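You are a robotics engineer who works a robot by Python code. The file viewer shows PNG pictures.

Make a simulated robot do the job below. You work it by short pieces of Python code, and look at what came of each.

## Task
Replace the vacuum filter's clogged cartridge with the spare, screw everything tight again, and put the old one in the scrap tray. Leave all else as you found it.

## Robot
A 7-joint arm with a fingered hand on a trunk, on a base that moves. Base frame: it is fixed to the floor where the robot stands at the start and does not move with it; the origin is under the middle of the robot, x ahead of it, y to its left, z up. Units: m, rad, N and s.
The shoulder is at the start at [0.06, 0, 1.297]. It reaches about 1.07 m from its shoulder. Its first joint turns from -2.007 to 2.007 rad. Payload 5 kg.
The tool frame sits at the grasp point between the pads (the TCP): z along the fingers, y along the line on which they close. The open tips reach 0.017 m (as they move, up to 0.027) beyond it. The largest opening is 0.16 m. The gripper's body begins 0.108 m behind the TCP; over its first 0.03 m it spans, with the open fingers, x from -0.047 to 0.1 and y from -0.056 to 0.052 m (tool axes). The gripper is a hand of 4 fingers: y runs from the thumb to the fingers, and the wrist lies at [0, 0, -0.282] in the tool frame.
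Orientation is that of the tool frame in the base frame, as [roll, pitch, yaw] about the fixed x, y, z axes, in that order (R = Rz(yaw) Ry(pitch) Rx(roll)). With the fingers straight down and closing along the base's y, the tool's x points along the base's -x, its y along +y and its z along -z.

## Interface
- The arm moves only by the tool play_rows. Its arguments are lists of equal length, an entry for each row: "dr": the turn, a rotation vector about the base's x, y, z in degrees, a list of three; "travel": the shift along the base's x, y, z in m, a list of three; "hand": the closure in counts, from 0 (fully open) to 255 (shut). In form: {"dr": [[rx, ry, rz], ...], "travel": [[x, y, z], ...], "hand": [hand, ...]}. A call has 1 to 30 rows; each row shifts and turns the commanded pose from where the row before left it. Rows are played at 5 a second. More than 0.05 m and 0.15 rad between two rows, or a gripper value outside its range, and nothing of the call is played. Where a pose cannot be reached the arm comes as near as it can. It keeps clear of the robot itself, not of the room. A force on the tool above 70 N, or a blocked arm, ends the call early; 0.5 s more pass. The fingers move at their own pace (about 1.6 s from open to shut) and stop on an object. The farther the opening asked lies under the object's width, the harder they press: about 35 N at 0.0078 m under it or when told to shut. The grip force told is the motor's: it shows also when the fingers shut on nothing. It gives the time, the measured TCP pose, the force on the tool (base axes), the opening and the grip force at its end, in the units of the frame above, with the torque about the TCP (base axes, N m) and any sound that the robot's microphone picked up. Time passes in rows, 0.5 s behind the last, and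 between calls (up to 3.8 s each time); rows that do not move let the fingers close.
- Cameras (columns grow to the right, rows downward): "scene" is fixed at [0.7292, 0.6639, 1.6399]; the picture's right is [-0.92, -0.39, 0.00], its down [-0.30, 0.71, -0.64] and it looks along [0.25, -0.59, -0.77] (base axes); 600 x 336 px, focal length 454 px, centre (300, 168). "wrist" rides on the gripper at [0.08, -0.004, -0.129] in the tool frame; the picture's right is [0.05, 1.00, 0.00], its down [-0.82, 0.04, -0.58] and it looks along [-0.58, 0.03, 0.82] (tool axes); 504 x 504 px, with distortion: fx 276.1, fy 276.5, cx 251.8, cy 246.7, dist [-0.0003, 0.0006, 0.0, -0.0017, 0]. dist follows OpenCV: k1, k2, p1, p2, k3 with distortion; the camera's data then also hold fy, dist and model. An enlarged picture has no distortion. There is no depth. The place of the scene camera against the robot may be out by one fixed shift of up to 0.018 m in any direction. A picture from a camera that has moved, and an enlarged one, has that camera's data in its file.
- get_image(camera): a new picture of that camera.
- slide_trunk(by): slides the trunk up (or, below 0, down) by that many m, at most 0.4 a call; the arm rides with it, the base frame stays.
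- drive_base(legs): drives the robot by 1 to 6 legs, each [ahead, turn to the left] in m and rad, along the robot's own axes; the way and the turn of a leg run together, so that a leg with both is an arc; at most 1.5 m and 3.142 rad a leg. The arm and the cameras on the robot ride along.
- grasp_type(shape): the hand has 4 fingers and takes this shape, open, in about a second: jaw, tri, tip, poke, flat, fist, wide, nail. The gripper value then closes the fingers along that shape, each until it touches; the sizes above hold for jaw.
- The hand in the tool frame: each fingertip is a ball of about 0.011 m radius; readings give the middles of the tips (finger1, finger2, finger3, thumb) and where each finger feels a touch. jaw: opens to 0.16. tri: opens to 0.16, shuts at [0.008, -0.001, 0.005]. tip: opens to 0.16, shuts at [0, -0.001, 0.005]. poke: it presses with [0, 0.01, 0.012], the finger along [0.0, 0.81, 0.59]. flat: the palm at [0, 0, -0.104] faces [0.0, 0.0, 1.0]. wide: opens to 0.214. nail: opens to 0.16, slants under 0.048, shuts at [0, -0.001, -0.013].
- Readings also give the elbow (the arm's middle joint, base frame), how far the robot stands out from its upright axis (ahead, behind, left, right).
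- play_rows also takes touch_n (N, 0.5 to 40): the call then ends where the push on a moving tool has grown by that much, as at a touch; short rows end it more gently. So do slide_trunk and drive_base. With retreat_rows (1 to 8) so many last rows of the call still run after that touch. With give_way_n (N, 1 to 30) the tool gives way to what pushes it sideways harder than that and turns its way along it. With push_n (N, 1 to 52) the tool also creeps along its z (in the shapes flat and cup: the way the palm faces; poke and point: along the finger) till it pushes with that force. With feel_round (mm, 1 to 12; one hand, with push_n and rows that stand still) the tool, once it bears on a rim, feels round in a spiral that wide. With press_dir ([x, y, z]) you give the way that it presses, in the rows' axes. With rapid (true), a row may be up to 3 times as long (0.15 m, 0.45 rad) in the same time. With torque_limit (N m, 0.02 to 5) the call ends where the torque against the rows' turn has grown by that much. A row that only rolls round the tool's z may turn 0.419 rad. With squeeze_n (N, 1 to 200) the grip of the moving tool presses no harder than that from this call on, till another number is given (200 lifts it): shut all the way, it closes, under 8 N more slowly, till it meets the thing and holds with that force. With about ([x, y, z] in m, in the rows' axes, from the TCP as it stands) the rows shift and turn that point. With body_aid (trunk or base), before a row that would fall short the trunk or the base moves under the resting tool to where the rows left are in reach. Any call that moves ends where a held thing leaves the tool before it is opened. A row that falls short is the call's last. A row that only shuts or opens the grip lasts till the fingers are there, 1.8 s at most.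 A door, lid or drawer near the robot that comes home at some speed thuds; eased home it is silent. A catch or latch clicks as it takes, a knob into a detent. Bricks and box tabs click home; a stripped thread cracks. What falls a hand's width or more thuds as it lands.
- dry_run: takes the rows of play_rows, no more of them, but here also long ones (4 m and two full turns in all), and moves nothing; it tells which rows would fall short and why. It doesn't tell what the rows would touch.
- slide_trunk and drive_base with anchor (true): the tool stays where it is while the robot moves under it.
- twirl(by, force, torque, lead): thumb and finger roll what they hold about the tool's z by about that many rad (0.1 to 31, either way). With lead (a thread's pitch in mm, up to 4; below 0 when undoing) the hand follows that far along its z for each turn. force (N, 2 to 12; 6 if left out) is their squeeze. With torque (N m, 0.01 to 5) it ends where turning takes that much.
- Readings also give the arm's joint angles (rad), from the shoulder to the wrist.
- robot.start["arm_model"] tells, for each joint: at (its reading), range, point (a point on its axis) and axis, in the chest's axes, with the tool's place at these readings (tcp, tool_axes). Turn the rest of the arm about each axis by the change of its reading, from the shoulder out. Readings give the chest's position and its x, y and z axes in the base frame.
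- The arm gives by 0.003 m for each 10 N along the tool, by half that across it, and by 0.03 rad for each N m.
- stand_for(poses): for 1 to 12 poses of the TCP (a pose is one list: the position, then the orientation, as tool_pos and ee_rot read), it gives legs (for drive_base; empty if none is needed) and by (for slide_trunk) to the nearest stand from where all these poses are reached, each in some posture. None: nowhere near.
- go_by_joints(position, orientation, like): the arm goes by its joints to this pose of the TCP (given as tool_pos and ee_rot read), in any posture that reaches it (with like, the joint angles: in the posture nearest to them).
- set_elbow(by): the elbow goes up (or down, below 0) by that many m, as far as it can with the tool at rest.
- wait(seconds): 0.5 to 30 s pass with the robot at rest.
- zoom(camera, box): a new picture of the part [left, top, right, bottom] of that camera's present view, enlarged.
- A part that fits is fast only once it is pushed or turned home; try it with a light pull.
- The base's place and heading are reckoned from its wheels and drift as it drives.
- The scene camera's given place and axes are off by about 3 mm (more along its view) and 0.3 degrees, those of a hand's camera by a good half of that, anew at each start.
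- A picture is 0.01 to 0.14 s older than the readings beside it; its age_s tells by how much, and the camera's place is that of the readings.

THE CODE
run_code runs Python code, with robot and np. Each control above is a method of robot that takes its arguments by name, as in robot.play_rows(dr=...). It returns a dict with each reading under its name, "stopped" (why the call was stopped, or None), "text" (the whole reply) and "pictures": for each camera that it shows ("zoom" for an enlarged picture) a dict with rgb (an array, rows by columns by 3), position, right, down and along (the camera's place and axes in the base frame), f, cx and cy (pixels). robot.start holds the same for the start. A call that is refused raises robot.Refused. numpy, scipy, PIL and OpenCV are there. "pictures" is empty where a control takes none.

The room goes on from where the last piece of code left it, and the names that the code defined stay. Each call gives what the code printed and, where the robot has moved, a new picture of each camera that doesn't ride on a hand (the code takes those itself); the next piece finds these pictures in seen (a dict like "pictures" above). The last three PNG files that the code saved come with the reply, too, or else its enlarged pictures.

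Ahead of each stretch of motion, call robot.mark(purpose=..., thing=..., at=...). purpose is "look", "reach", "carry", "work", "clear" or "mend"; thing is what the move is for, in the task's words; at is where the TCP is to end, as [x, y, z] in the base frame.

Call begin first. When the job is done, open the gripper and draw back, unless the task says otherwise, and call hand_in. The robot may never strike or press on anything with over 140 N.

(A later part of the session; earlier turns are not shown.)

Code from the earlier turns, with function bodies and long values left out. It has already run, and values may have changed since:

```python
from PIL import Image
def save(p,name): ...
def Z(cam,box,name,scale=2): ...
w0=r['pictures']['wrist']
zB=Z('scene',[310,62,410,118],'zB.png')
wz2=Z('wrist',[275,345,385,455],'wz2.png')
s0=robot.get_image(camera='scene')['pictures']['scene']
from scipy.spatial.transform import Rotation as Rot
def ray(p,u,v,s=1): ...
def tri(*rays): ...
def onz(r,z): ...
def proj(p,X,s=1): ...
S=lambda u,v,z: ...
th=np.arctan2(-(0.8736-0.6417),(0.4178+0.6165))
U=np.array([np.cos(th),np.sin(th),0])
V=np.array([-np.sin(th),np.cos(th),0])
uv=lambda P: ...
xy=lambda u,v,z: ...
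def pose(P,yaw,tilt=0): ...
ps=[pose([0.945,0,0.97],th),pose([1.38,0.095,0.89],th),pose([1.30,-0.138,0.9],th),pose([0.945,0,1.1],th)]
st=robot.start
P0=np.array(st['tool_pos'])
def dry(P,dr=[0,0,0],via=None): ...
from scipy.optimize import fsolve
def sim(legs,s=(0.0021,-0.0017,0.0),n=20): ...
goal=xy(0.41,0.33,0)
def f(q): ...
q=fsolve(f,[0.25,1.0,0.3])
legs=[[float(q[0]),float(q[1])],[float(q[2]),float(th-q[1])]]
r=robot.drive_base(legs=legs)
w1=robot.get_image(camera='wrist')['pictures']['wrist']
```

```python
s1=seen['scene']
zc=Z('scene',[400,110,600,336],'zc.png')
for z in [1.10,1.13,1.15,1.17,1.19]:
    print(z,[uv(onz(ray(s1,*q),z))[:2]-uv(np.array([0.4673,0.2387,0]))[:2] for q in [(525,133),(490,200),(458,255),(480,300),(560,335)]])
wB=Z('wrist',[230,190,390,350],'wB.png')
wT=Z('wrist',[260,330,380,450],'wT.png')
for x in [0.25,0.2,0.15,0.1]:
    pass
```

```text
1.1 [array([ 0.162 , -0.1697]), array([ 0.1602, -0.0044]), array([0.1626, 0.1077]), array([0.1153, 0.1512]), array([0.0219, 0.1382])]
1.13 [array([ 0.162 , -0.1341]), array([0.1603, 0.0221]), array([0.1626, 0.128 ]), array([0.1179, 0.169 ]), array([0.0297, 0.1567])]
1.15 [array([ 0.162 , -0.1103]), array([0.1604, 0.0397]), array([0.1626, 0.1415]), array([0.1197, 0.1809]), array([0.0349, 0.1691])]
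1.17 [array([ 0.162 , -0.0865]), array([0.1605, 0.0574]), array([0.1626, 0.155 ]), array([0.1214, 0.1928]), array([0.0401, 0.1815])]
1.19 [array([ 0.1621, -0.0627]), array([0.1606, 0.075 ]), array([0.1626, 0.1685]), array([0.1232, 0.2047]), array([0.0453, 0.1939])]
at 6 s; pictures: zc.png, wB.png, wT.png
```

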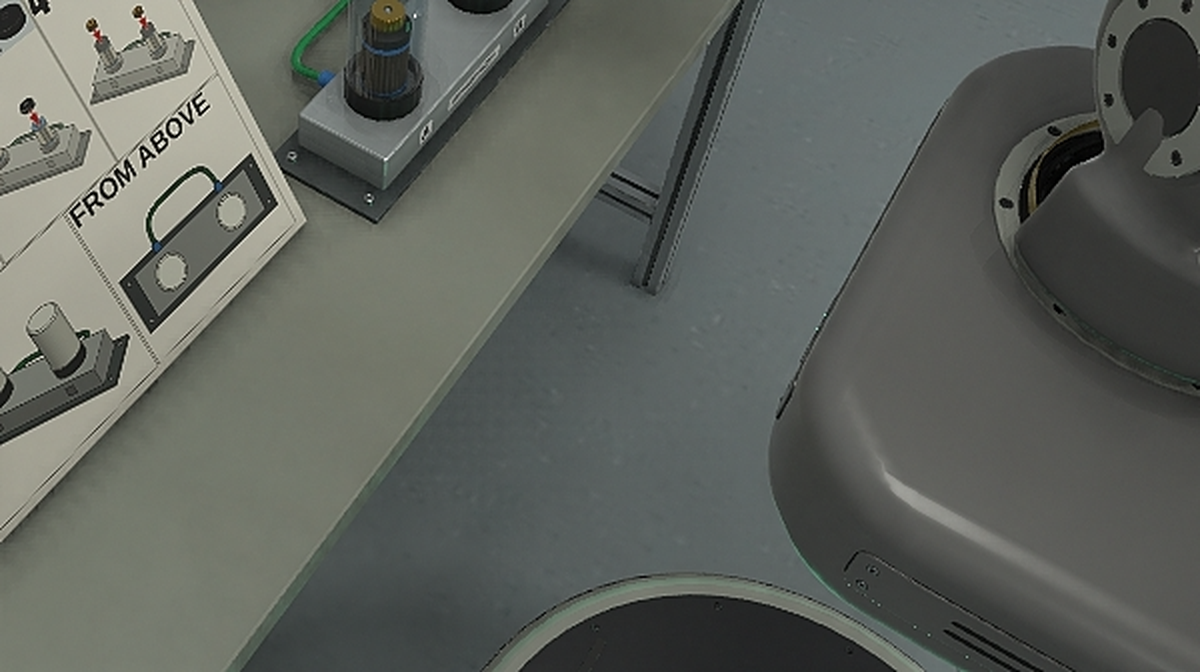

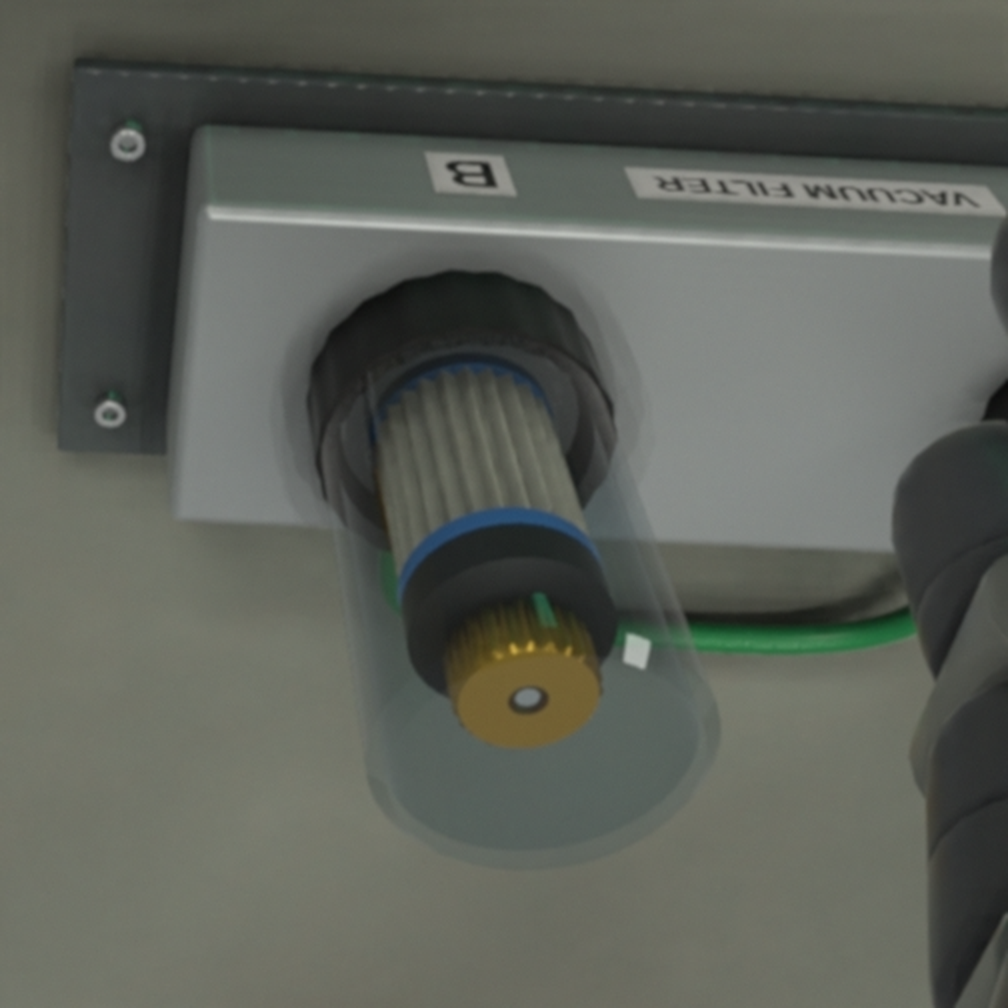

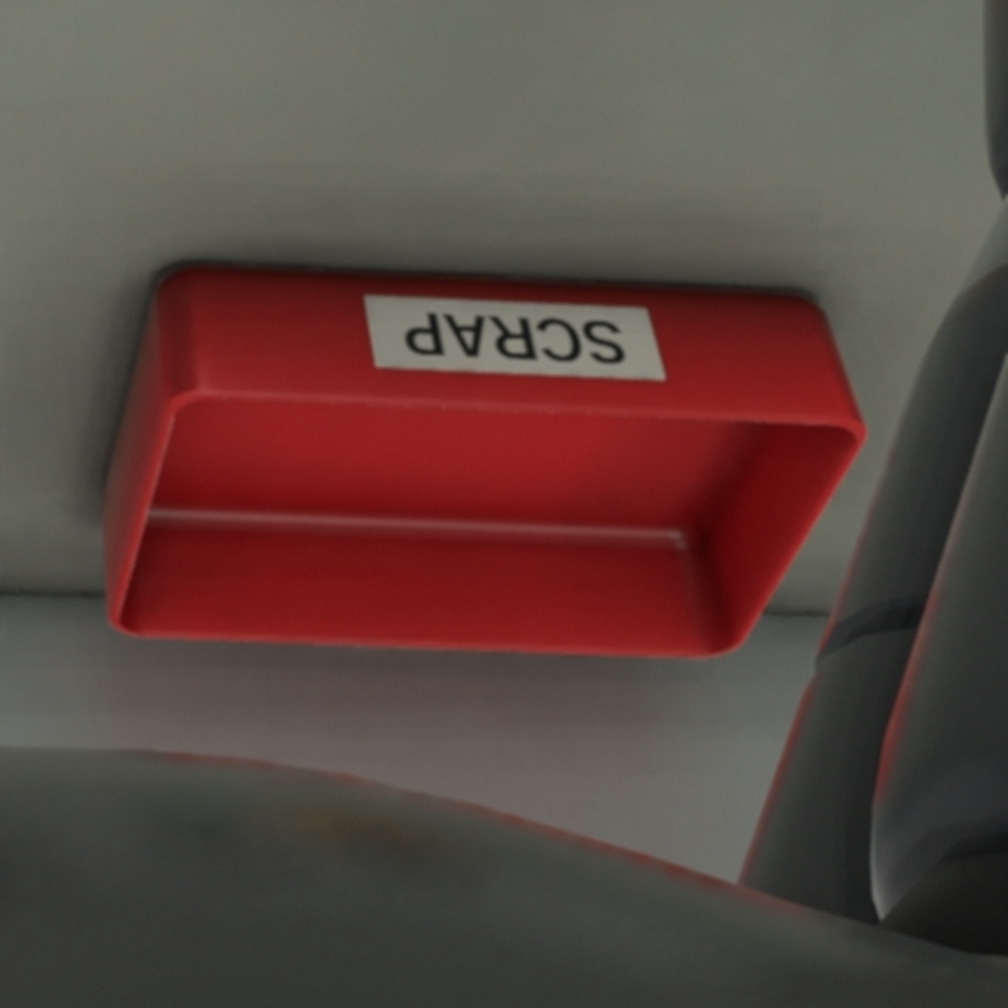

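```python
print('nutB',tri(ray(zB,614,196,2),ray(wB,527,698,2)))
print('screw',tri(ray(zB,869,535,2),ray(wB,128,145,2)))
print('corner',tri(ray(zB,865,468,2),ray(wB,212,211,2)))
print('bowlB top',tri(ray(zB,622,143,2),ray(wB,543,750,2)))
for q,w in [((672,148),(120,632)),((764,195),(178,398)),((536,238),(735,652))]:
    X,e=tri(ray(s0,*q,3),ray(wT,*w,2)); print('tray',X,uv(X),e)
print(uv(onz(ray(wT,862,428,2),0.885)))
r=robot.drive_base(legs=[[0.135,0.0]]); print(r['text'])
w2=robot.get_image(camera='wrist')['pictures']['wrist']; Image.fromarray(w2['rgb']).resize((1008,1008),Image.LANCZOS).save('w2.png')
```

```text
nutB (array([ 0.9129, -0.133 ,  0.9828]), [0.0014, 0.0014])
screw (array([ 0.8637, -0.1903,  0.8675]), [0.0004, 0.0004])
corner (array([ 0.8641, -0.1744,  0.8985]), [0.0009, 0.0009])
bowlB top (array([ 0.9124, -0.1329,  0.9949]), [0.0019, 0.0019])
tray [ 1.3223 -0.2151  0.8919] [1.3373 0.0794 0.8919] [0.0028, 0.0028]
tray [ 1.2162 -0.189   0.8901] [1.2281 0.0817 0.8901] [0.0022, 0.0022]
tray [ 1.3666 -0.0579  0.8903] [1.3461 0.2425 0.8903] [0.0047, 0.0047]
[1.2363 0.2469 0.885 ]
clock: 8.3
tool_pos: [0.9088, -0.2026, 1.0508]
ee_rot: [3.141, 0.0, 2.93]
contact_force: [0.1, 0.2, -0.3]
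torque: [-0.01, 0.02, -0.03]
opening: 0.1599
finger_force: 0.2
shape: jaw
fingertips: [[0.0298, 0.0898, 0.0069], [0.0001, 0.0897, 0.0061], [-0.0302, 0.09, 0.006], [0.0, -0.0919, 0.0043]]
joint angles: [0.871, 0.461, 0.082, 2.049, -0.25, 0.735, -2.51]
elbow: [0.759, 0.0118, 1.6272]
trunk travel left (down, up): [-0.906, 0.084]
robot x, y, heading: [0.6006, 0.2105, -0.214]
stands out: [0.455, 0.302, 0.345, 0.446]
chest position: [0.6003, 0.2094, 1.2964]
chest axes: [[0.9773, -0.2118, -0.0002], [0.2118, 0.9773, 0.0001], [0.0002, -0.0002, 1.0]]
at 8 s; pictures: scene, w2.png
```

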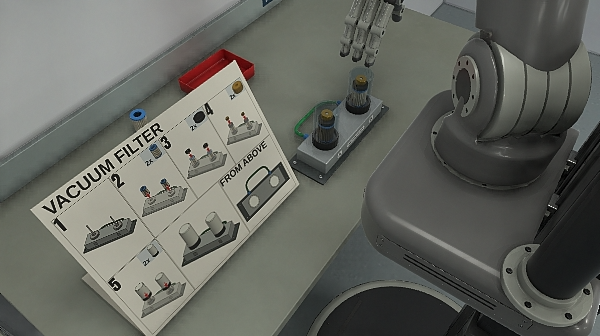

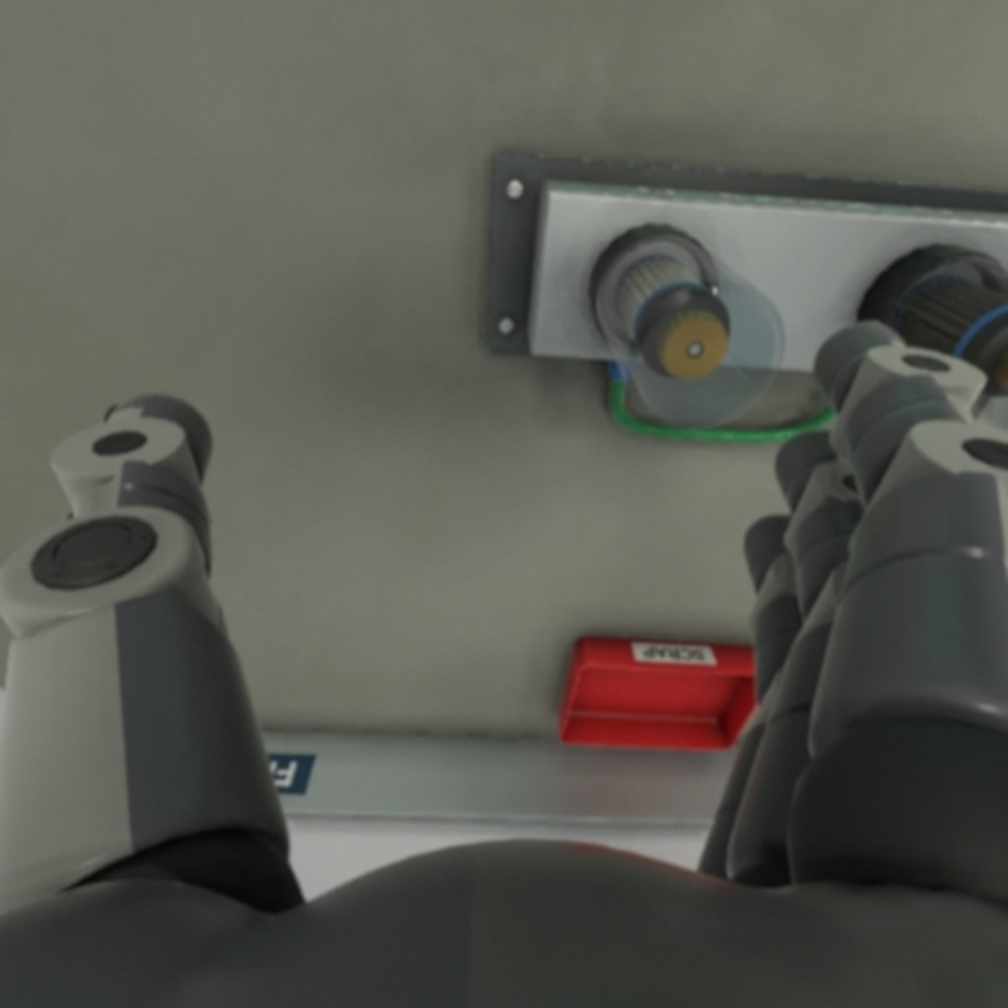

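```python
wC=Z('wrist',[235,65,405,235],'wC.png')
wD=Z('wrist',[400,100,504,204],'wD.png')
```

```text
at 8 s; pictures: wC.png, wD.png
```

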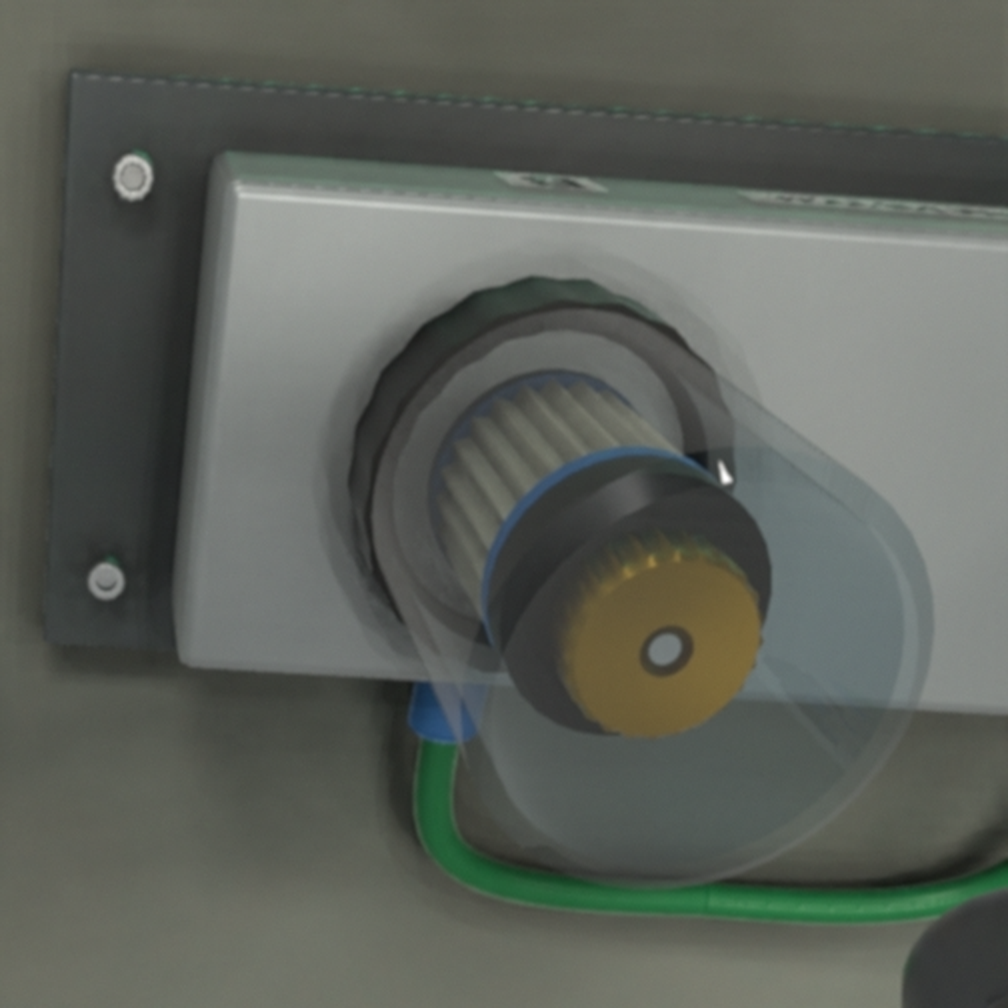

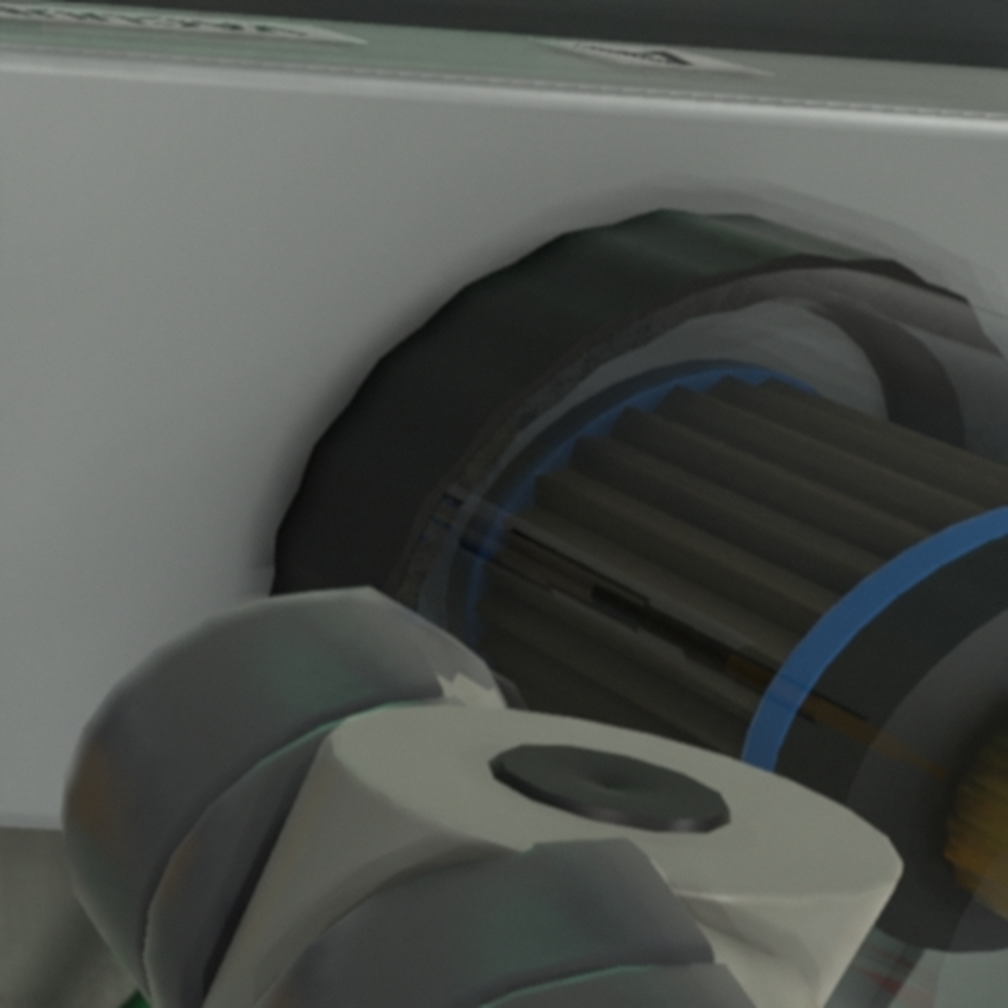

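```python
print('nutB',tri(ray(wC,666,651,2),ray(wB,527,698,2)),tri(ray(wC,666,651,2),ray(zB,614,196,2)))
print('screw',tri(ray(wC,133,177,2),ray(wB,128,145,2)),tri(ray(wC,133,177,2),ray(wz2,284,296,2)))
print('screw2',tri(ray(wC,106,580,2),ray(wB,110,413,2)),tri(ray(wC,106,580,2),ray(wz2,175,441,2)))
print('corner',tri(ray(wC,240,192,2),ray(wB,212,211,2)),tri(ray(wC,240,192,2),ray(wz2,378,435,2)))
last=r
def Rof(r): return Rot.from_euler('xyz',r['ee_rot'])
R0=Rot.from_euler('xyz',[np.pi,0,np.pi])
def Ryaw(yaw,tilt=0): return Rot.from_euler('z',yaw)*Rot.from_euler('y',-tilt)*R0
A=np.array([0.944,0.003,0]); 
Pn=np.array(last['tool_pos'])
for ang in [-90,-180,-230,-260,-280]:
    t=robot.dry_run(dr=[[0,0,ang/2],[0,0,ang/2],[0,0,0]],travel=[list((np.array([A[0],A[1],1.05])-Pn)/2)]*2+[[0,0,-0.09]],hand=[0]*3)
    print(ang,t['text'], [k for k in t.keys()])
```

```text
nutB (array([ 0.9155, -0.1314,  0.979 ]), [0.0007, 0.0007]) (array([ 0.9134, -0.1324,  0.9847]), [0.0001, 0.0001])
screw (array([ 0.8659, -0.1898,  0.8629]), [0.0008, 0.0008]) (array([ 0.8679, -0.1932,  0.8571]), [0.0044, 0.0044])
screw2 (array([ 0.9335, -0.2052,  0.8624]), [0.0008, 0.0008]) (array([ 0.9372, -0.209 ,  0.8557]), [0.0044, 0.0044])
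corner (array([ 0.8674, -0.1736,  0.8914]), [0.0008, 0.0008]) (array([ 0.869 , -0.1769,  0.8886]), [0.0043, 0.0043])
-90 every row is in reach
fingertips at the last pose, as now bent (base frame): [[1.038, 0.013, 0.954], [1.032, -0.016, 0.954], [1.025, -0.045, 0.954], [0.854, 0.023, 0.956]] ['stopped', 'text', 'every row is in reach', 'fingertips at the last pose, as now bent (base frame)', 'pictures']
-180 every row is in reach
fingertips at the last pose, as now bent (base frame): [[0.954, -0.091, 0.954], [0.925, -0.085, 0.954], [0.895, -0.078, 0.954], [0.963, 0.093, 0.956]] ['stopped', 'text', 'every row is in reach', 'fingertips at the last pose, as now bent (base frame)', 'pictures']
-230 every row is in reach
fingertips at the last pose, as now bent (base frame): [[0.878, -0.065, 0.954], [0.864, -0.039, 0.954], [0.85, -0.012, 0.954], [1.025, 0.046, 0.956]] ['stopped', 'text', 'every row is in reach', 'fingertips at the last pose, as now bent (base frame)', 'pictures']
-260 every row is in reach
fingertips at the last pose, as now bent (base frame): [[0.853, -0.023, 0.954], [0.854, 0.007, 0.954], [0.855, 0.037, 0.954], [1.036, 0.0, 0.956]] ['stopped', 'text', 'every row is in reach', 'fingertips at the last pose, as now bent (base frame)', 'pictures']
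-280 every row is in reach
fingertips at the last pose, as now bent (base frame): [[0.849, 0.009, 0.954], [0.86, 0.037, 0.954], [0.872, 0.065, 0.954], [1.029, -0.032, 0.956]] ['stopped', 'text', 'every row is in reach', 'fingertips at the last pose, as now bent (base frame)', 'pictures']
at 8 s; pictures: scene
```

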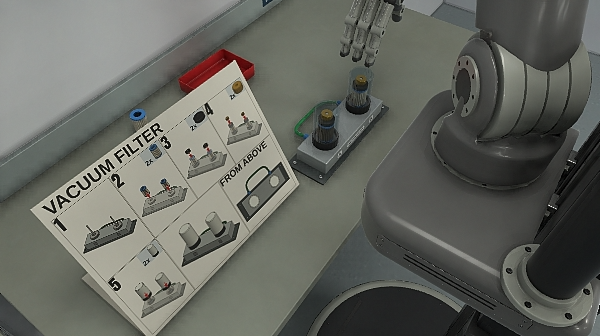

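```python
def show(r):
    print('pos',r['tool_pos'],'rot',r['ee_rot'],'F',r['contact_force'],'T',r['torque'],'open',r['opening'],'ff',r['finger_force'],'stop',r['stopped'])
    print('  q',r['joint angles'],'elbow',r['elbow'],'tips',r['fingertips'])
    extra=[l for l in r['text'].split('\n') if not l.startswith(('clock','tool_pos','ee_rot','contact_force','torque:','opening','finger_force','shape','fingertips:','joint angles','elbow','trunk travel','robot x','stands out','chest'))]
    if extra: print('  ',extra)
H=[0]
def rows(dr,tr,hand=None,quiet=False,**kw):
    global last
    n=len(tr)
    if hand is None: hand=[H[0]]*n
    if np.isscalar(hand): hand=[hand]*n
    r=robot.play_rows(dr=[[float(x) for x in d] for d in dr],travel=[[float(x) for x in t] for t in tr],hand=[int(round(h)) for h in hand],**kw)
    H[0]=int(round(hand[-1])); last=r
    if not quiet: show(r)
    return r
def pos(): return np.array(last['tool_pos'])
def yaw(): 
    M=(Rof(last)*R0.inv()).as_matrix(); return np.arctan2(M[1,0],M[0,0])
def wimg(name=None):
    p=robot.get_image(camera='wrist')['pictures']['wrist']
    if name: Image.fromarray(p['rgb']).resize((1008,1008),Image.LANCZOS).save(name)
    return p
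def ZW(X,half,name,scale=2):
    p=robot.get_image(camera='wrist')['pictures']['wrist']
    u,v=proj(p,X); 
    l=int(np.clip(u-half,0,504-2*half)); t=int(np.clip(v-half,0,504-2*half))
    z=Z('wrist',[l,t,l+2*half,t+2*half],name,scale); z['tool_pos']=pos(); z['R']=Rof(last); return z
A=np.array([0.9455,0.0055,0.0])
robot.mark(purpose='reach',thing='bowl of the clogged cartridge',at=[0.9455,0.0055,0.96])
d=np.array([A[0],A[1],1.04])-pos()
n=16
r=rows([[0,0,-130/n]]*n,[d*0.7/n*np.array([1,1,0])]*n,hand=np.linspace(0,100,n+1)[1:])
wE=ZW([A[0],A[1],0.98],60,'wE.png'); w3=wimg('w3.png')
```

```text
pos [0.934, -0.0567, 1.0502] rot [3.141, 0.002, 0.655] F [-0.5, 0.1, -0.2] T [-0.01, 0.01, -0.03] open 0.0979 ff 0.1 stop None
  q [0.14, 0.314, -0.419, 2.344, 0.093, 0.607, -0.211] elbow [0.8005, 0.1306, 1.6523] tips [[0.0302, 0.0592, 0.0059], [0.0001, 0.0595, 0.0054], [-0.0301, 0.0591, 0.0071], [-0.0003, -0.0607, 0.004]]
   ["joints allow a turn about the tool's z of: [5.061, -3.665]"]
at 12 s; pictures: scene, wE.png, w3.png
```

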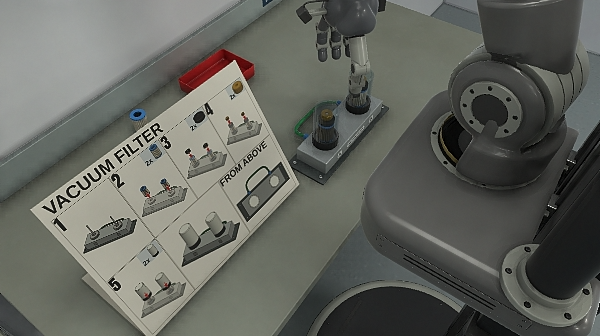

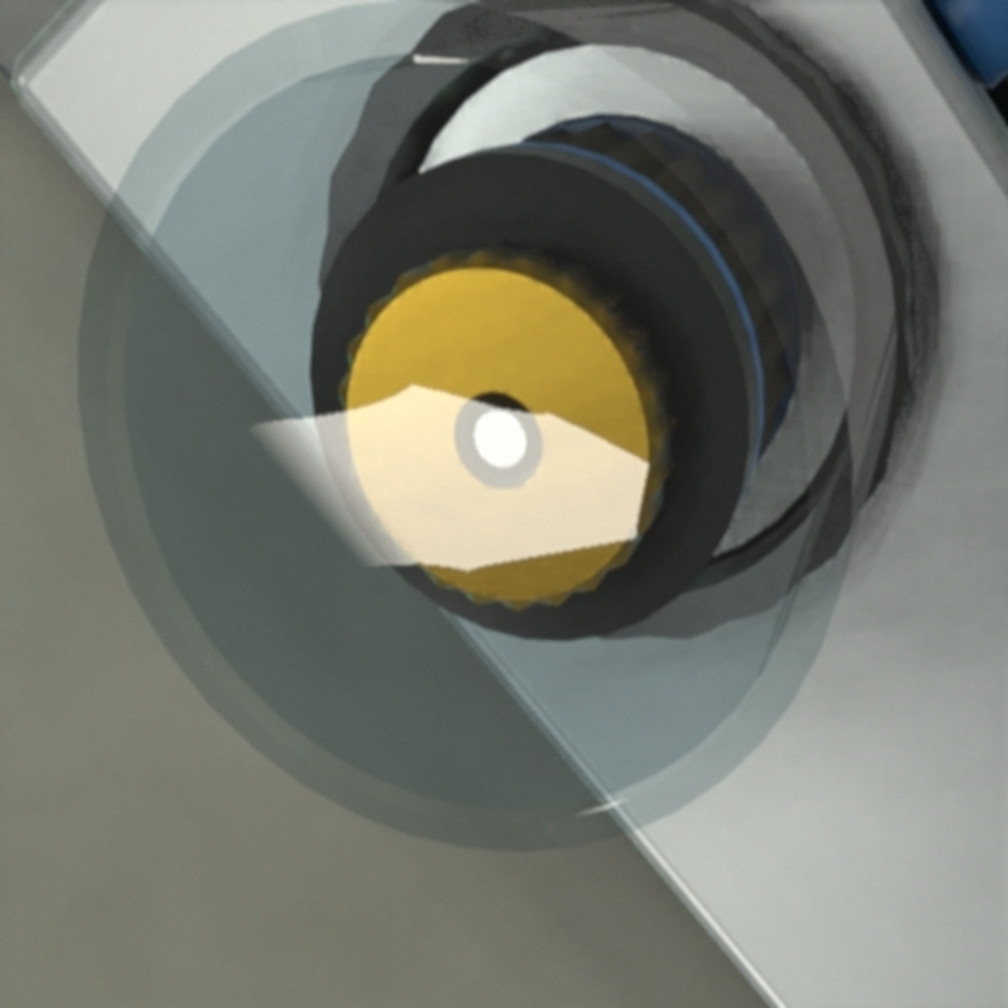

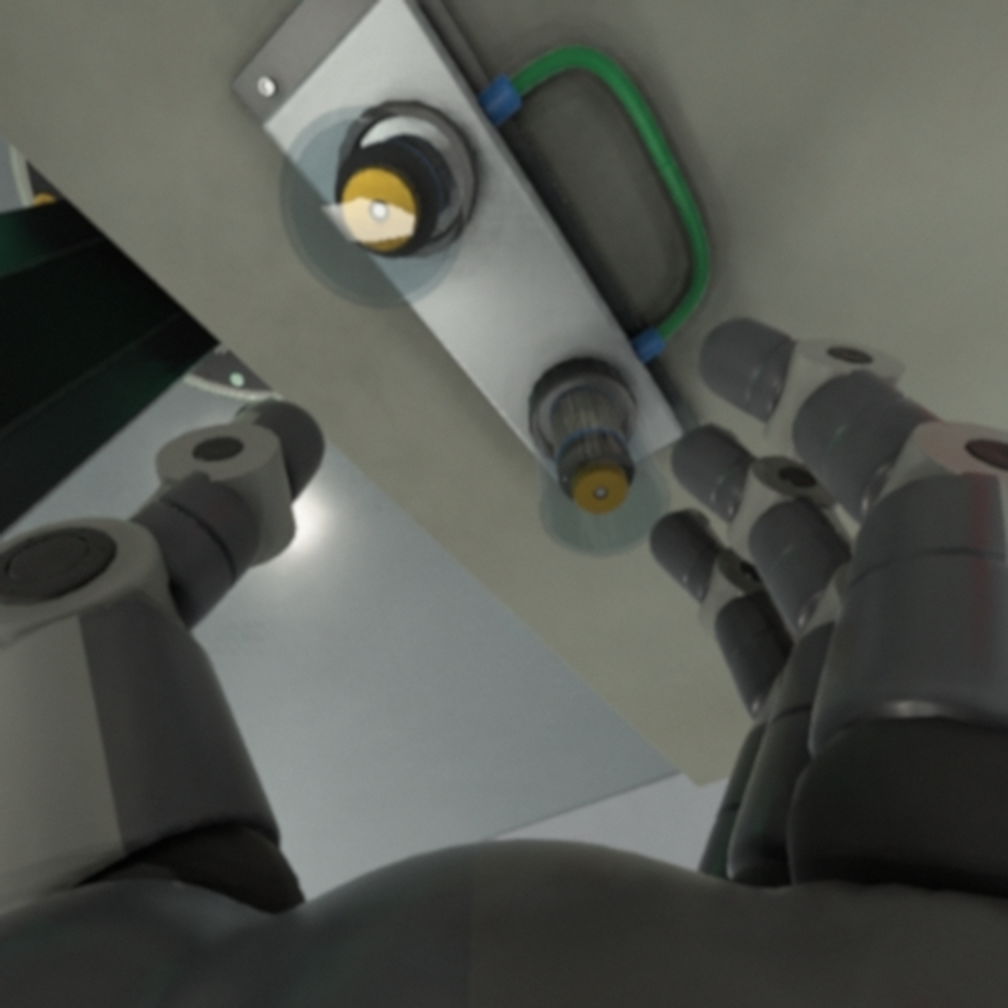

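```python
wF=ZW([0.9155,-0.1314,0.979],45,'wF.png')
print(onz(ray(wE,499,438,2),0.980))
d=np.array([A[0],A[1],1.035])-pos()
n=18
r=rows([[0,0,-145/n]]*n,[d/n]*n,hand=np.linspace(100,112,n+1)[1:])
wG=ZW([A[0],A[1],0.97],65,'wG.png'); w4=wimg('w4.png')
```

```text
[0.9492 0.0088 0.98  ]
pos [0.9456, 0.0056, 1.0378] rot [-3.14, 0.003, -1.875] F [-0.6, 1.1, 0.3] T [0.02, 0.02, -0.01] open 0.09 ff 0.1 stop None
  q [-0.578, 0.499, -1.045, 2.431, 0.641, 0.705, 1.916] elbow [0.8587, 0.2393, 1.6284] tips [[0.0306, 0.0551, 0.0059], [0.0005, 0.0547, 0.007], [-0.0301, 0.0546, 0.0063], [0.0003, -0.0579, 0.0046]]
   ["joints allow a turn about the tool's z of: [2.269, -6.283]"]
at 16 s; pictures: scene, wF.png, wG.png, w4.png
```

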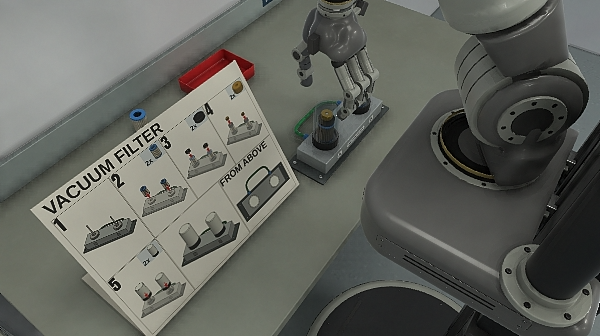

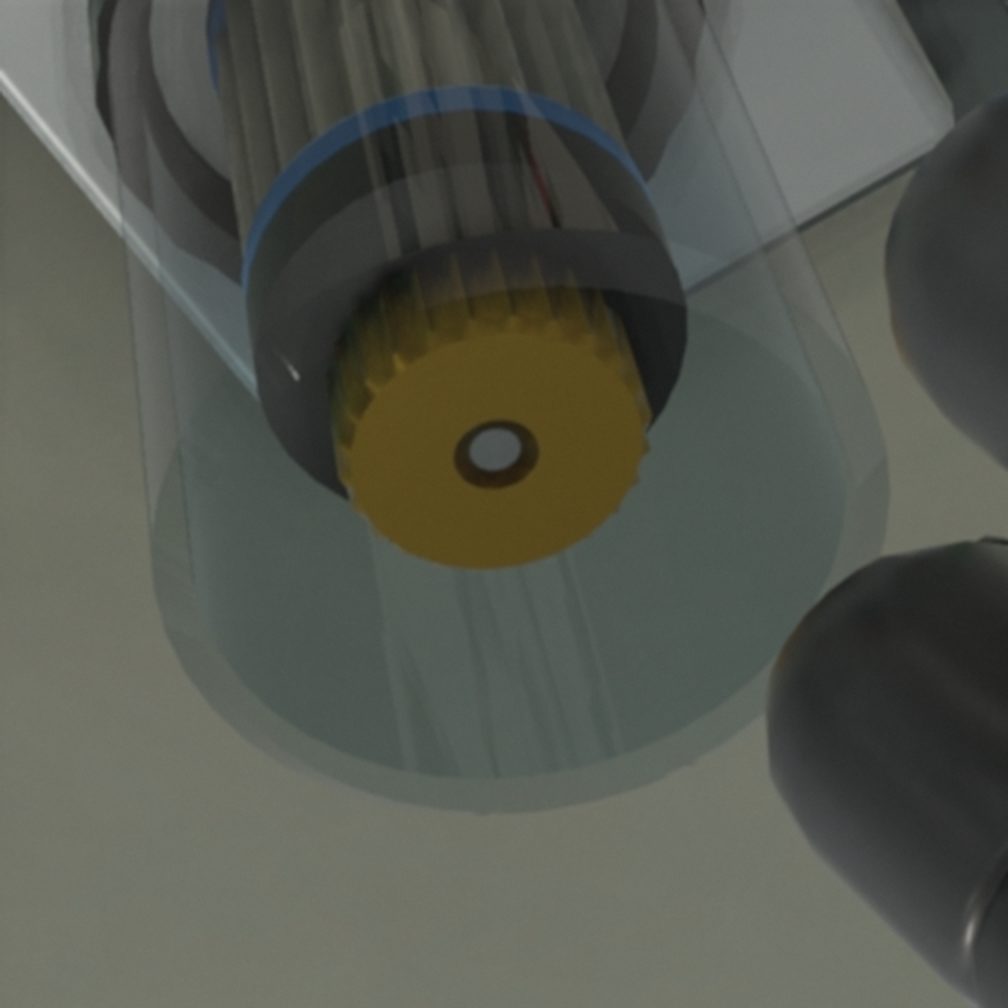

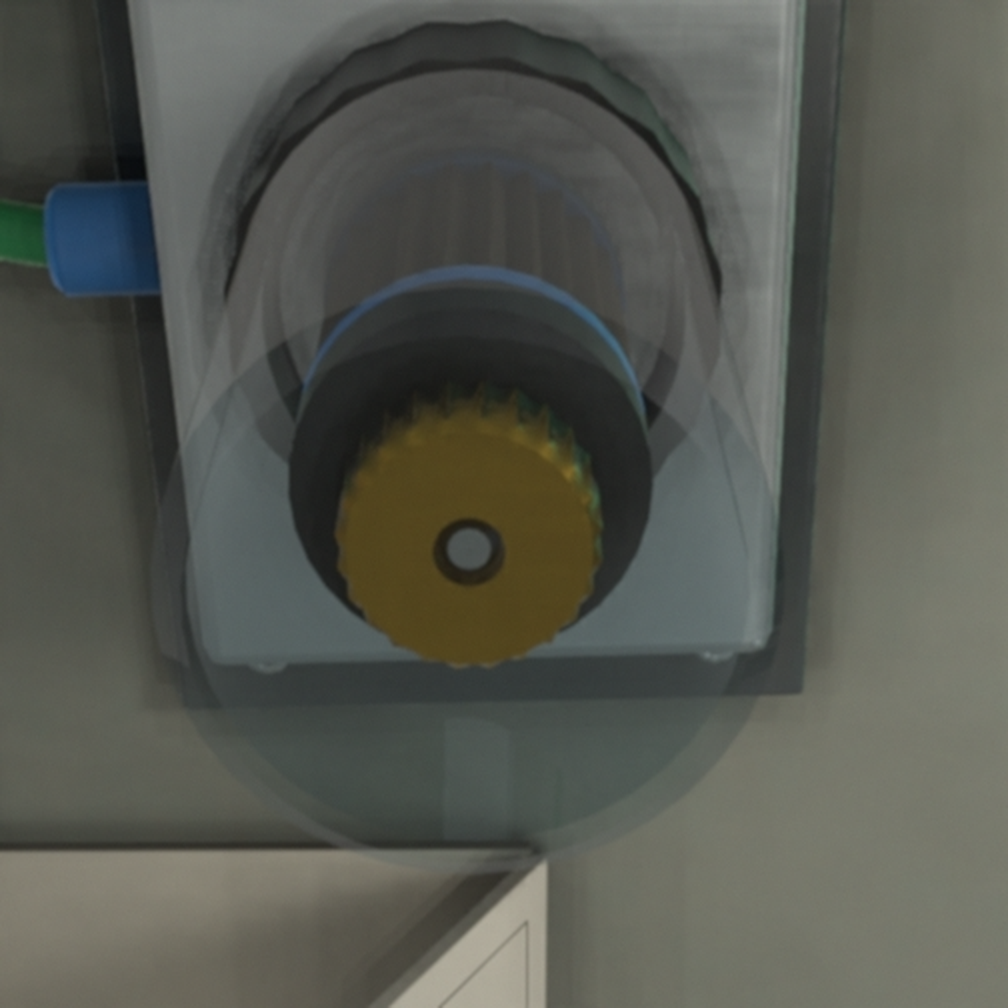

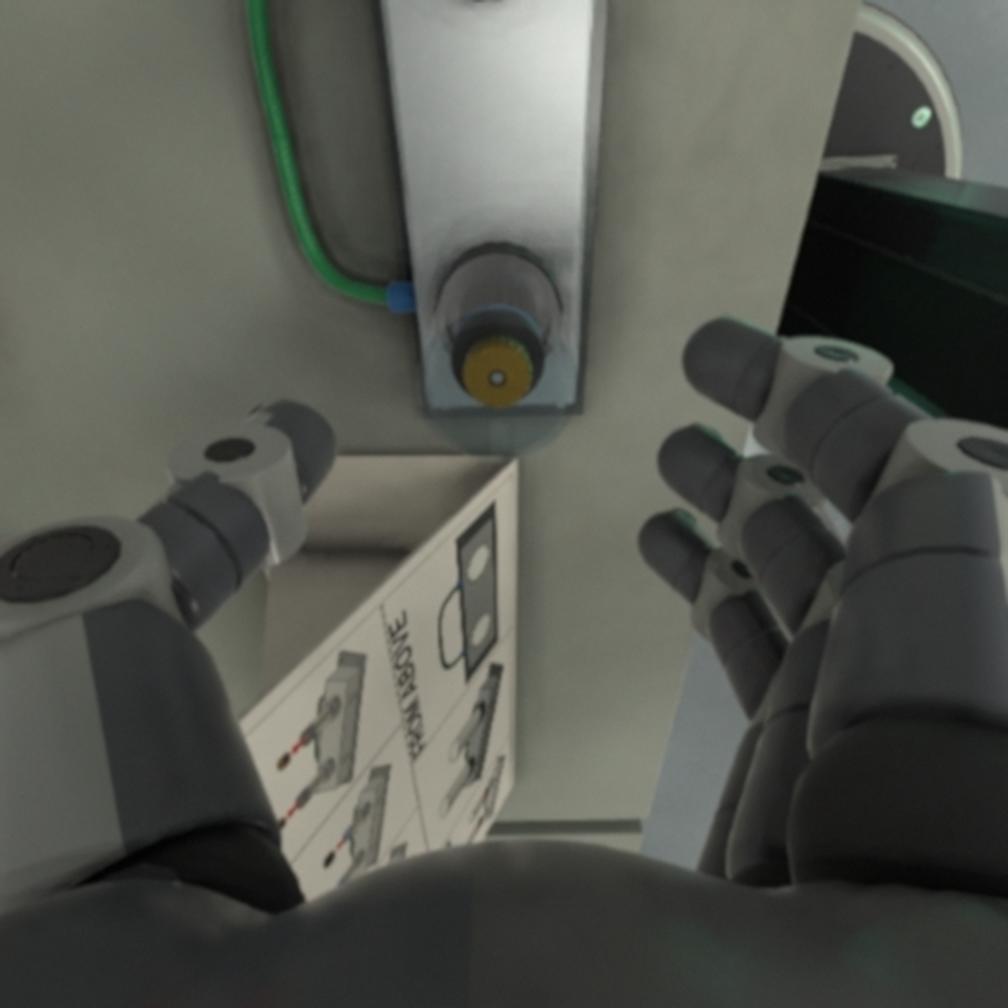

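```python
from scipy.optimize import least_squares
wC['tool_pos']=np.array([0.9088,-0.2026,1.0508]); wC['R']=Rot.from_euler('xyz',[3.141,0.0,2.93])
print(tri(ray(wE,499,438,2),ray(wG,469,551,2)), tri(ray(wC,666,651,2),ray(wF,496,454,2)))
obs=[('A',wE,499,438),('A',wG,469,551),('B',wC,666,651),('B',wF,496,454)]
def cray(p,u,v,cal,s=2):
    o,d=ray(p,u,v,s); R=p['R']
    return o+R.apply(cal[:3]), (R*Rot.from_rotvec(cal[3:6])*R.inv()).apply(d)
def BA(obs,init):
    names=list(init); 
    def res(x):
        cal=x[:6]; out=list(cal[:3]/0.0015)+list(cal[3:]/0.003)
        for n,p,u,v in obs:
            X=x[6+3*names.index(n):9+3*names.index(n)]; o,d=cray(p,u,v,cal)
            out+=list(np.cross(X-o,d)/0.0004)
        if 'A' in names and 'B' in names: out.append((x[6+3*names.index('A')+2]-x[6+3*names.index('B')+2])/0.0003)
        return np.array(out)
    x0=np.r_[np.zeros(6),np.concatenate([init[n] for n in names])]
    s=least_squares(res,x0,x_scale=1e-3); C=np.linalg.inv(s.jac.T@s.jac)
    print('cal',s.x[:6],np.sqrt(np.diag(C))[:6],'cost',s.cost)
    out={}
    for i,n in enumerate(names): out[n]=s.x[6+3*i:9+3*i]; print(n,out[n],np.sqrt(np.diag(C))[6+3*i:9+3*i])
    return s.x[:6],out
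cal,pts=BA(obs,{'A':[0.947,0.008,0.98],'B':[0.9155,-0.1314,0.98]})
```

```text
(array([0.9487, 0.0082, 0.9738]), [0.0014, 0.0014]) (array([ 0.917 , -0.1294,  0.9754]), [0.0005, 0.0005])
cal [-0.0011  0.0011  0.     -0.0007 -0.0007 -0.0012] [0.0006 0.0006 0.0015 0.0028 0.0028 0.0024] cost 0.8146319704551583
A [0.9484 0.007  0.9779] [0.0003 0.0004 0.0018]
B [ 0.9176 -0.1294  0.978 ] [0.0003 0.0003 0.0018]
at 16 s; pictures: none, as the robot has not moved
```

```python
A=np.array([0.9484,0.007,0.0])
def ease(n):
    s=np.linspace(0,1,n+1); s=s*s*(3-2*s); return np.diff(s)
def moveto(P,Rg=None,hand=None,n=None,step=0.035,**kw):
    d=np.array(P)-pos()
    rv=np.zeros(3) if Rg is None else (Rg*Rof(last).inv()).as_rotvec()
    if n is None: n=int(max(2,np.ceil(1.5*np.linalg.norm(d)/step),np.ceil(1.5*np.linalg.norm(rv)/0.145)))
    e=ease(n); h1=H[0] if hand is None else hand
    return rows([np.degrees(rv)*k for k in e],[d*k for k in e],hand=H[0]+(h1-H[0])*np.cumsum(e),**kw)
def centre_tcp(X,z,off=np.array([0,-0.001,0]),R=None):
    R=Rof(last) if R is None else R
    p=np.array([X[0],X[1],z])-R.apply(off); return p
robot.mark(purpose='reach',thing='bowl of the clogged cartridge',at=[0.9484,0.007,0.958])
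r=moveto(centre_tcp(A,0.958),Ryaw(yaw()),hand=135,n=6)
wH=ZW([A[0],A[1],0.97],110,'wH.png')
r=rows([[0,0,0]]*3,[[0,0,0]]*3,hand=255,squeeze_n=30)
w5=wimg('w5.png')
```

```text
pos [0.9451, 0.0085, 0.9576] rot [3.14, 0.002, -1.871] F [0.4, -0.1, 0.8] T [0.03, 0.01, 0.04] open 0.0741 ff 0.1 stop None
  q [-0.325, 0.665, -0.737, 2.421, 1.03, 0.545, 1.669] elbow [0.924, 0.1994, 1.582] tips [[0.03, 0.0473, 0.007], [-0.0006, 0.0485, 0.0063], [-0.03, 0.0479, 0.0061], [0.0001, -0.0496, 0.0033]]
   ["joints allow a turn about the tool's z of: [1.571, -6.283]"]
pos [0.9454, 0.0089, 0.9577] rot [3.142, 0.002, -1.871] F [-1.8, -0.3, -0.3] T [0.0, -0.02, 0.01] open 0.046 ff 0.1 stop None
  q [-0.325, 0.665, -0.737, 2.421, 1.03, 0.545, 1.669] elbow [0.924, 0.1994, 1.582] tips [[0.0298, 0.0233, 0.0069], [0.0003, 0.0369, 0.0068], [-0.0292, 0.0218, 0.0063], [0.0006, -0.0417, 0.0044]]
   ['mean force: [0.09, 0.08, 0.43]', 'touch: [[0.0229, 0.0156, 0.007], [0.0018, 0.0283, 0.0066], -, -]', "joints allow a turn about the tool's z of: [1.571, -6.283]"]
at 19 s; pictures: scene, wH.png, w5.png
```

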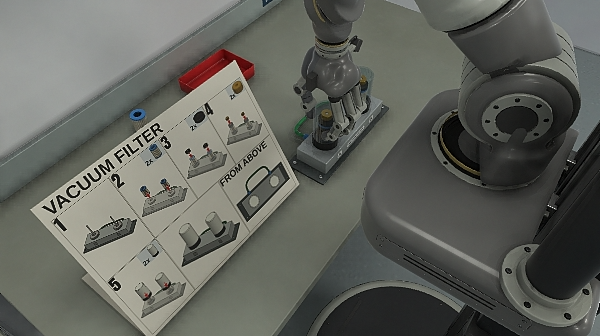

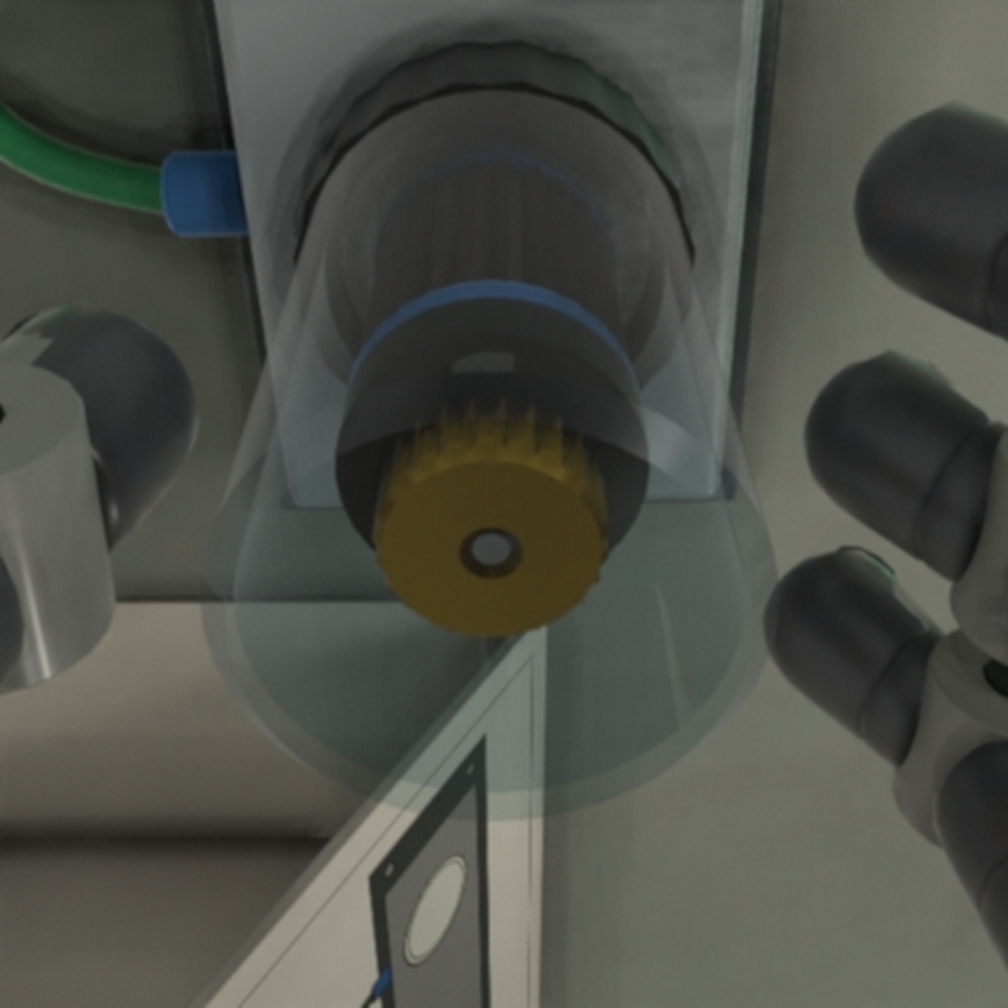

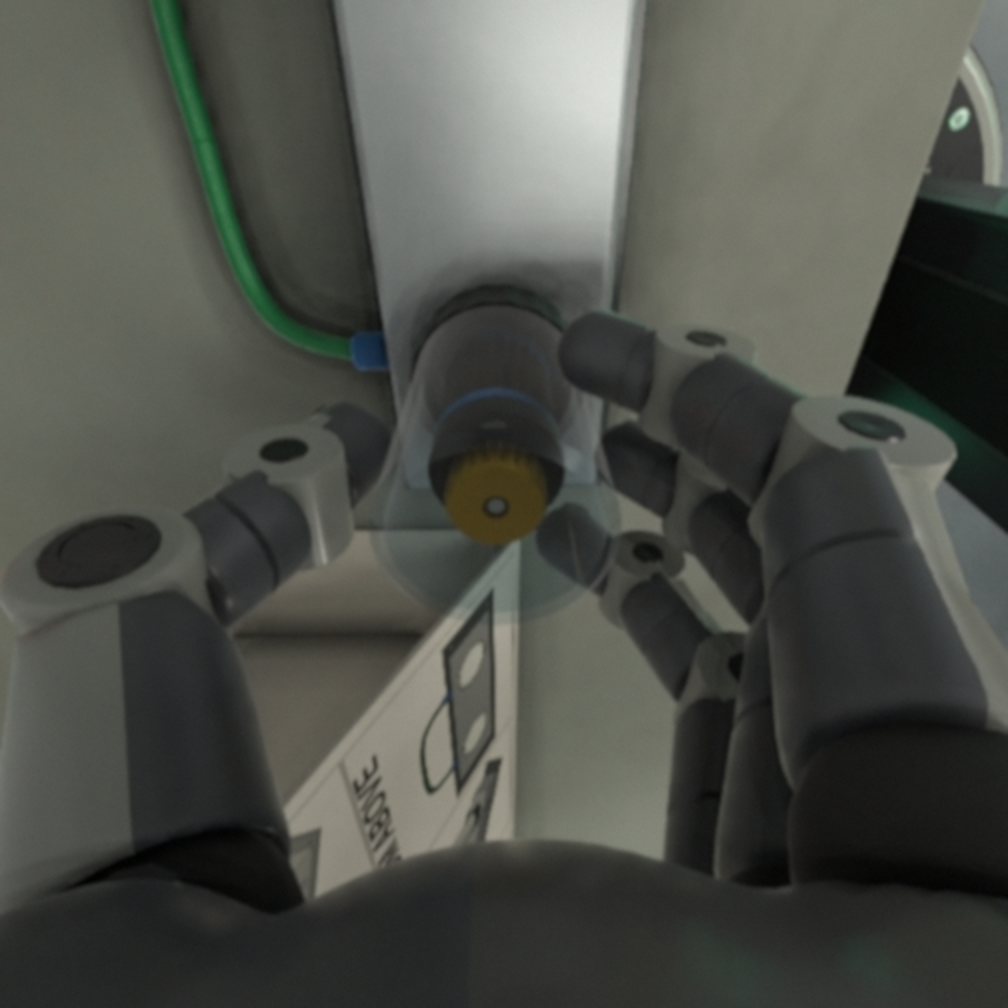

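```python
r=rows([[0,0,0]]*3,[[0,0,0]]*3,hand=255)
print(r['text'])
obs.append(('A',wH,491,553))
cal,pts=BA(obs,pts)
```

```text
pos [0.9474, 0.0086, 0.957] rot [3.14, 0.003, -1.873] F [-0.1, 0.9, 0.5] T [0.04, 0.04, -0.2] open 0.0419 ff 29.9 stop None
  q [-0.326, 0.668, -0.737, 2.419, 1.028, 0.546, 1.674] elbow [0.923, 0.1967, 1.5837] tips [[0.0296, 0.0217, 0.0053], [0.0, 0.0356, 0.0059], [-0.0296, 0.0184, 0.0059], [0.0003, -0.0388, 0.0036]]
   ['mean force: [-0.99, 0.06, 0.38]', 'touch: [[0.0243, 0.0153, 0.0062], [0.0015, 0.0274, 0.0062], [-0.0234, 0.0157, 0.0066], [-0.0015, -0.0294, 0.0043]]', "joints allow a turn about the tool's z of: [1.571, -6.283]"]
clock: 20.2
tool_pos: [0.9474, 0.0086, 0.957]
ee_rot: [3.14, 0.003, -1.873]
contact_force: [-0.1, 0.9, 0.5]
mean force: [-0.99, 0.06, 0.38]
torque: [0.04, 0.04, -0.2]
opening: 0.0419
finger_force: 29.9
shape: jaw
fingertips: [[0.0296, 0.0217, 0.0053], [0.0, 0.0356, 0.0059], [-0.0296, 0.0184, 0.0059], [0.0003, -0.0388, 0.0036]]
touch: [[0.0243, 0.0153, 0.0062], [0.0015, 0.0274, 0.0062], [-0.0234, 0.0157, 0.0066], [-0.0015, -0.0294, 0.0043]]
joint angles: [-0.326, 0.668, -0.737, 2.419, 1.028, 0.546, 1.674]
elbow: [0.923, 0.1967, 1.5837]
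joints allow a turn about the tool's z of: [1.571, -6.283]
trunk travel left (down, up): [-0.906, 0.084]
robot x, y, heading: [0.6006, 0.2105, -0.214]
stands out: [0.471, 0.302, 0.345, 0.345]
chest position: [0.6003, 0.2097, 1.2959]
chest axes: [[0.9773, -0.2119, -0.0002], [0.2119, 0.9773, -0.0001], [0.0002, 0.0, 1.0]]
cal [-0.0007  0.0011  0.     -0.0009 -0.003  -0.0008] [0.0006 0.0005 0.0015 0.0026 0.0026 0.0024] cost 3.1411545760739545
A [0.9485 0.0071 0.9788] [0.0003 0.0004 0.0018]
B [ 0.9176 -0.1294  0.9787] [0.0003 0.0003 0.0018]
at 20 s; pictures: scene
```

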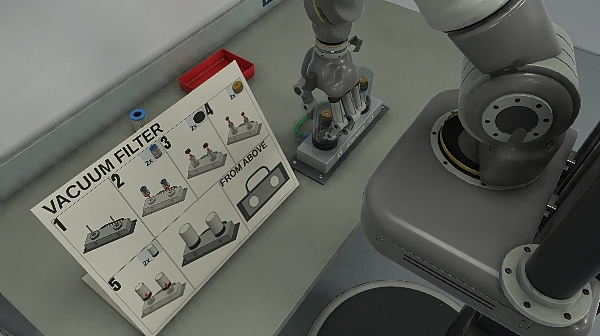

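```python
A=np.array([0.9488,0.007,0.0])
def about(): 
    d=A-pos(); d[2]=0; return [float(x) for x in d]
robot.mark(purpose='work',thing='unscrew the bowl',at=[0.9484,0.007,0.965])
y0=yaw(); z0=pos()[2]
r=rows([[0,0,a] for a in [3,4,5,6,7,7,8,8]],[[0,0,0]]*8,about=about(),torque_limit=2.0)
print(r['text'].split('touch')[1][:120]); print(np.degrees(yaw()-y0))
wI=ZW([A[0],A[1],0.93],110,'wI.png')
```

```text
pos [0.9463, 0.0064, 0.957] rot [3.136, 0.006, -1.033] F [1.7, 5.1, 0.0] T [0.05, -0.01, -0.04] open 0.0417 ff 29.8 stop None
  q [-0.15, 0.59, -0.55, 2.417, 0.859, 0.415, 1.031] elbow [0.9021, 0.1642, 1.5987] tips [[0.0296, 0.0192, 0.0057], [0.0001, 0.0348, 0.0059], [-0.0296, 0.0184, 0.0059], [0.0003, -0.0388, 0.0036]]
   ['touch: [[0.0244, 0.0153, 0.0056], [0.0014, 0.0283, 0.0066], [-0.0238, 0.0151, 0.0053], [-0.0015, -0.0302, 0.0036]]', "joints allow a turn about the tool's z of: [2.443, -5.934]"]
: [[0.0244, 0.0153, 0.0056], [0.0014, 0.0283, 0.0066], [-0.0238, 0.0151, 0.0053], [-0.0015, -0.0302, 0.0036]]
joint angl
48.12845479098918
at 22 s; pictures: scene, wI.png
```

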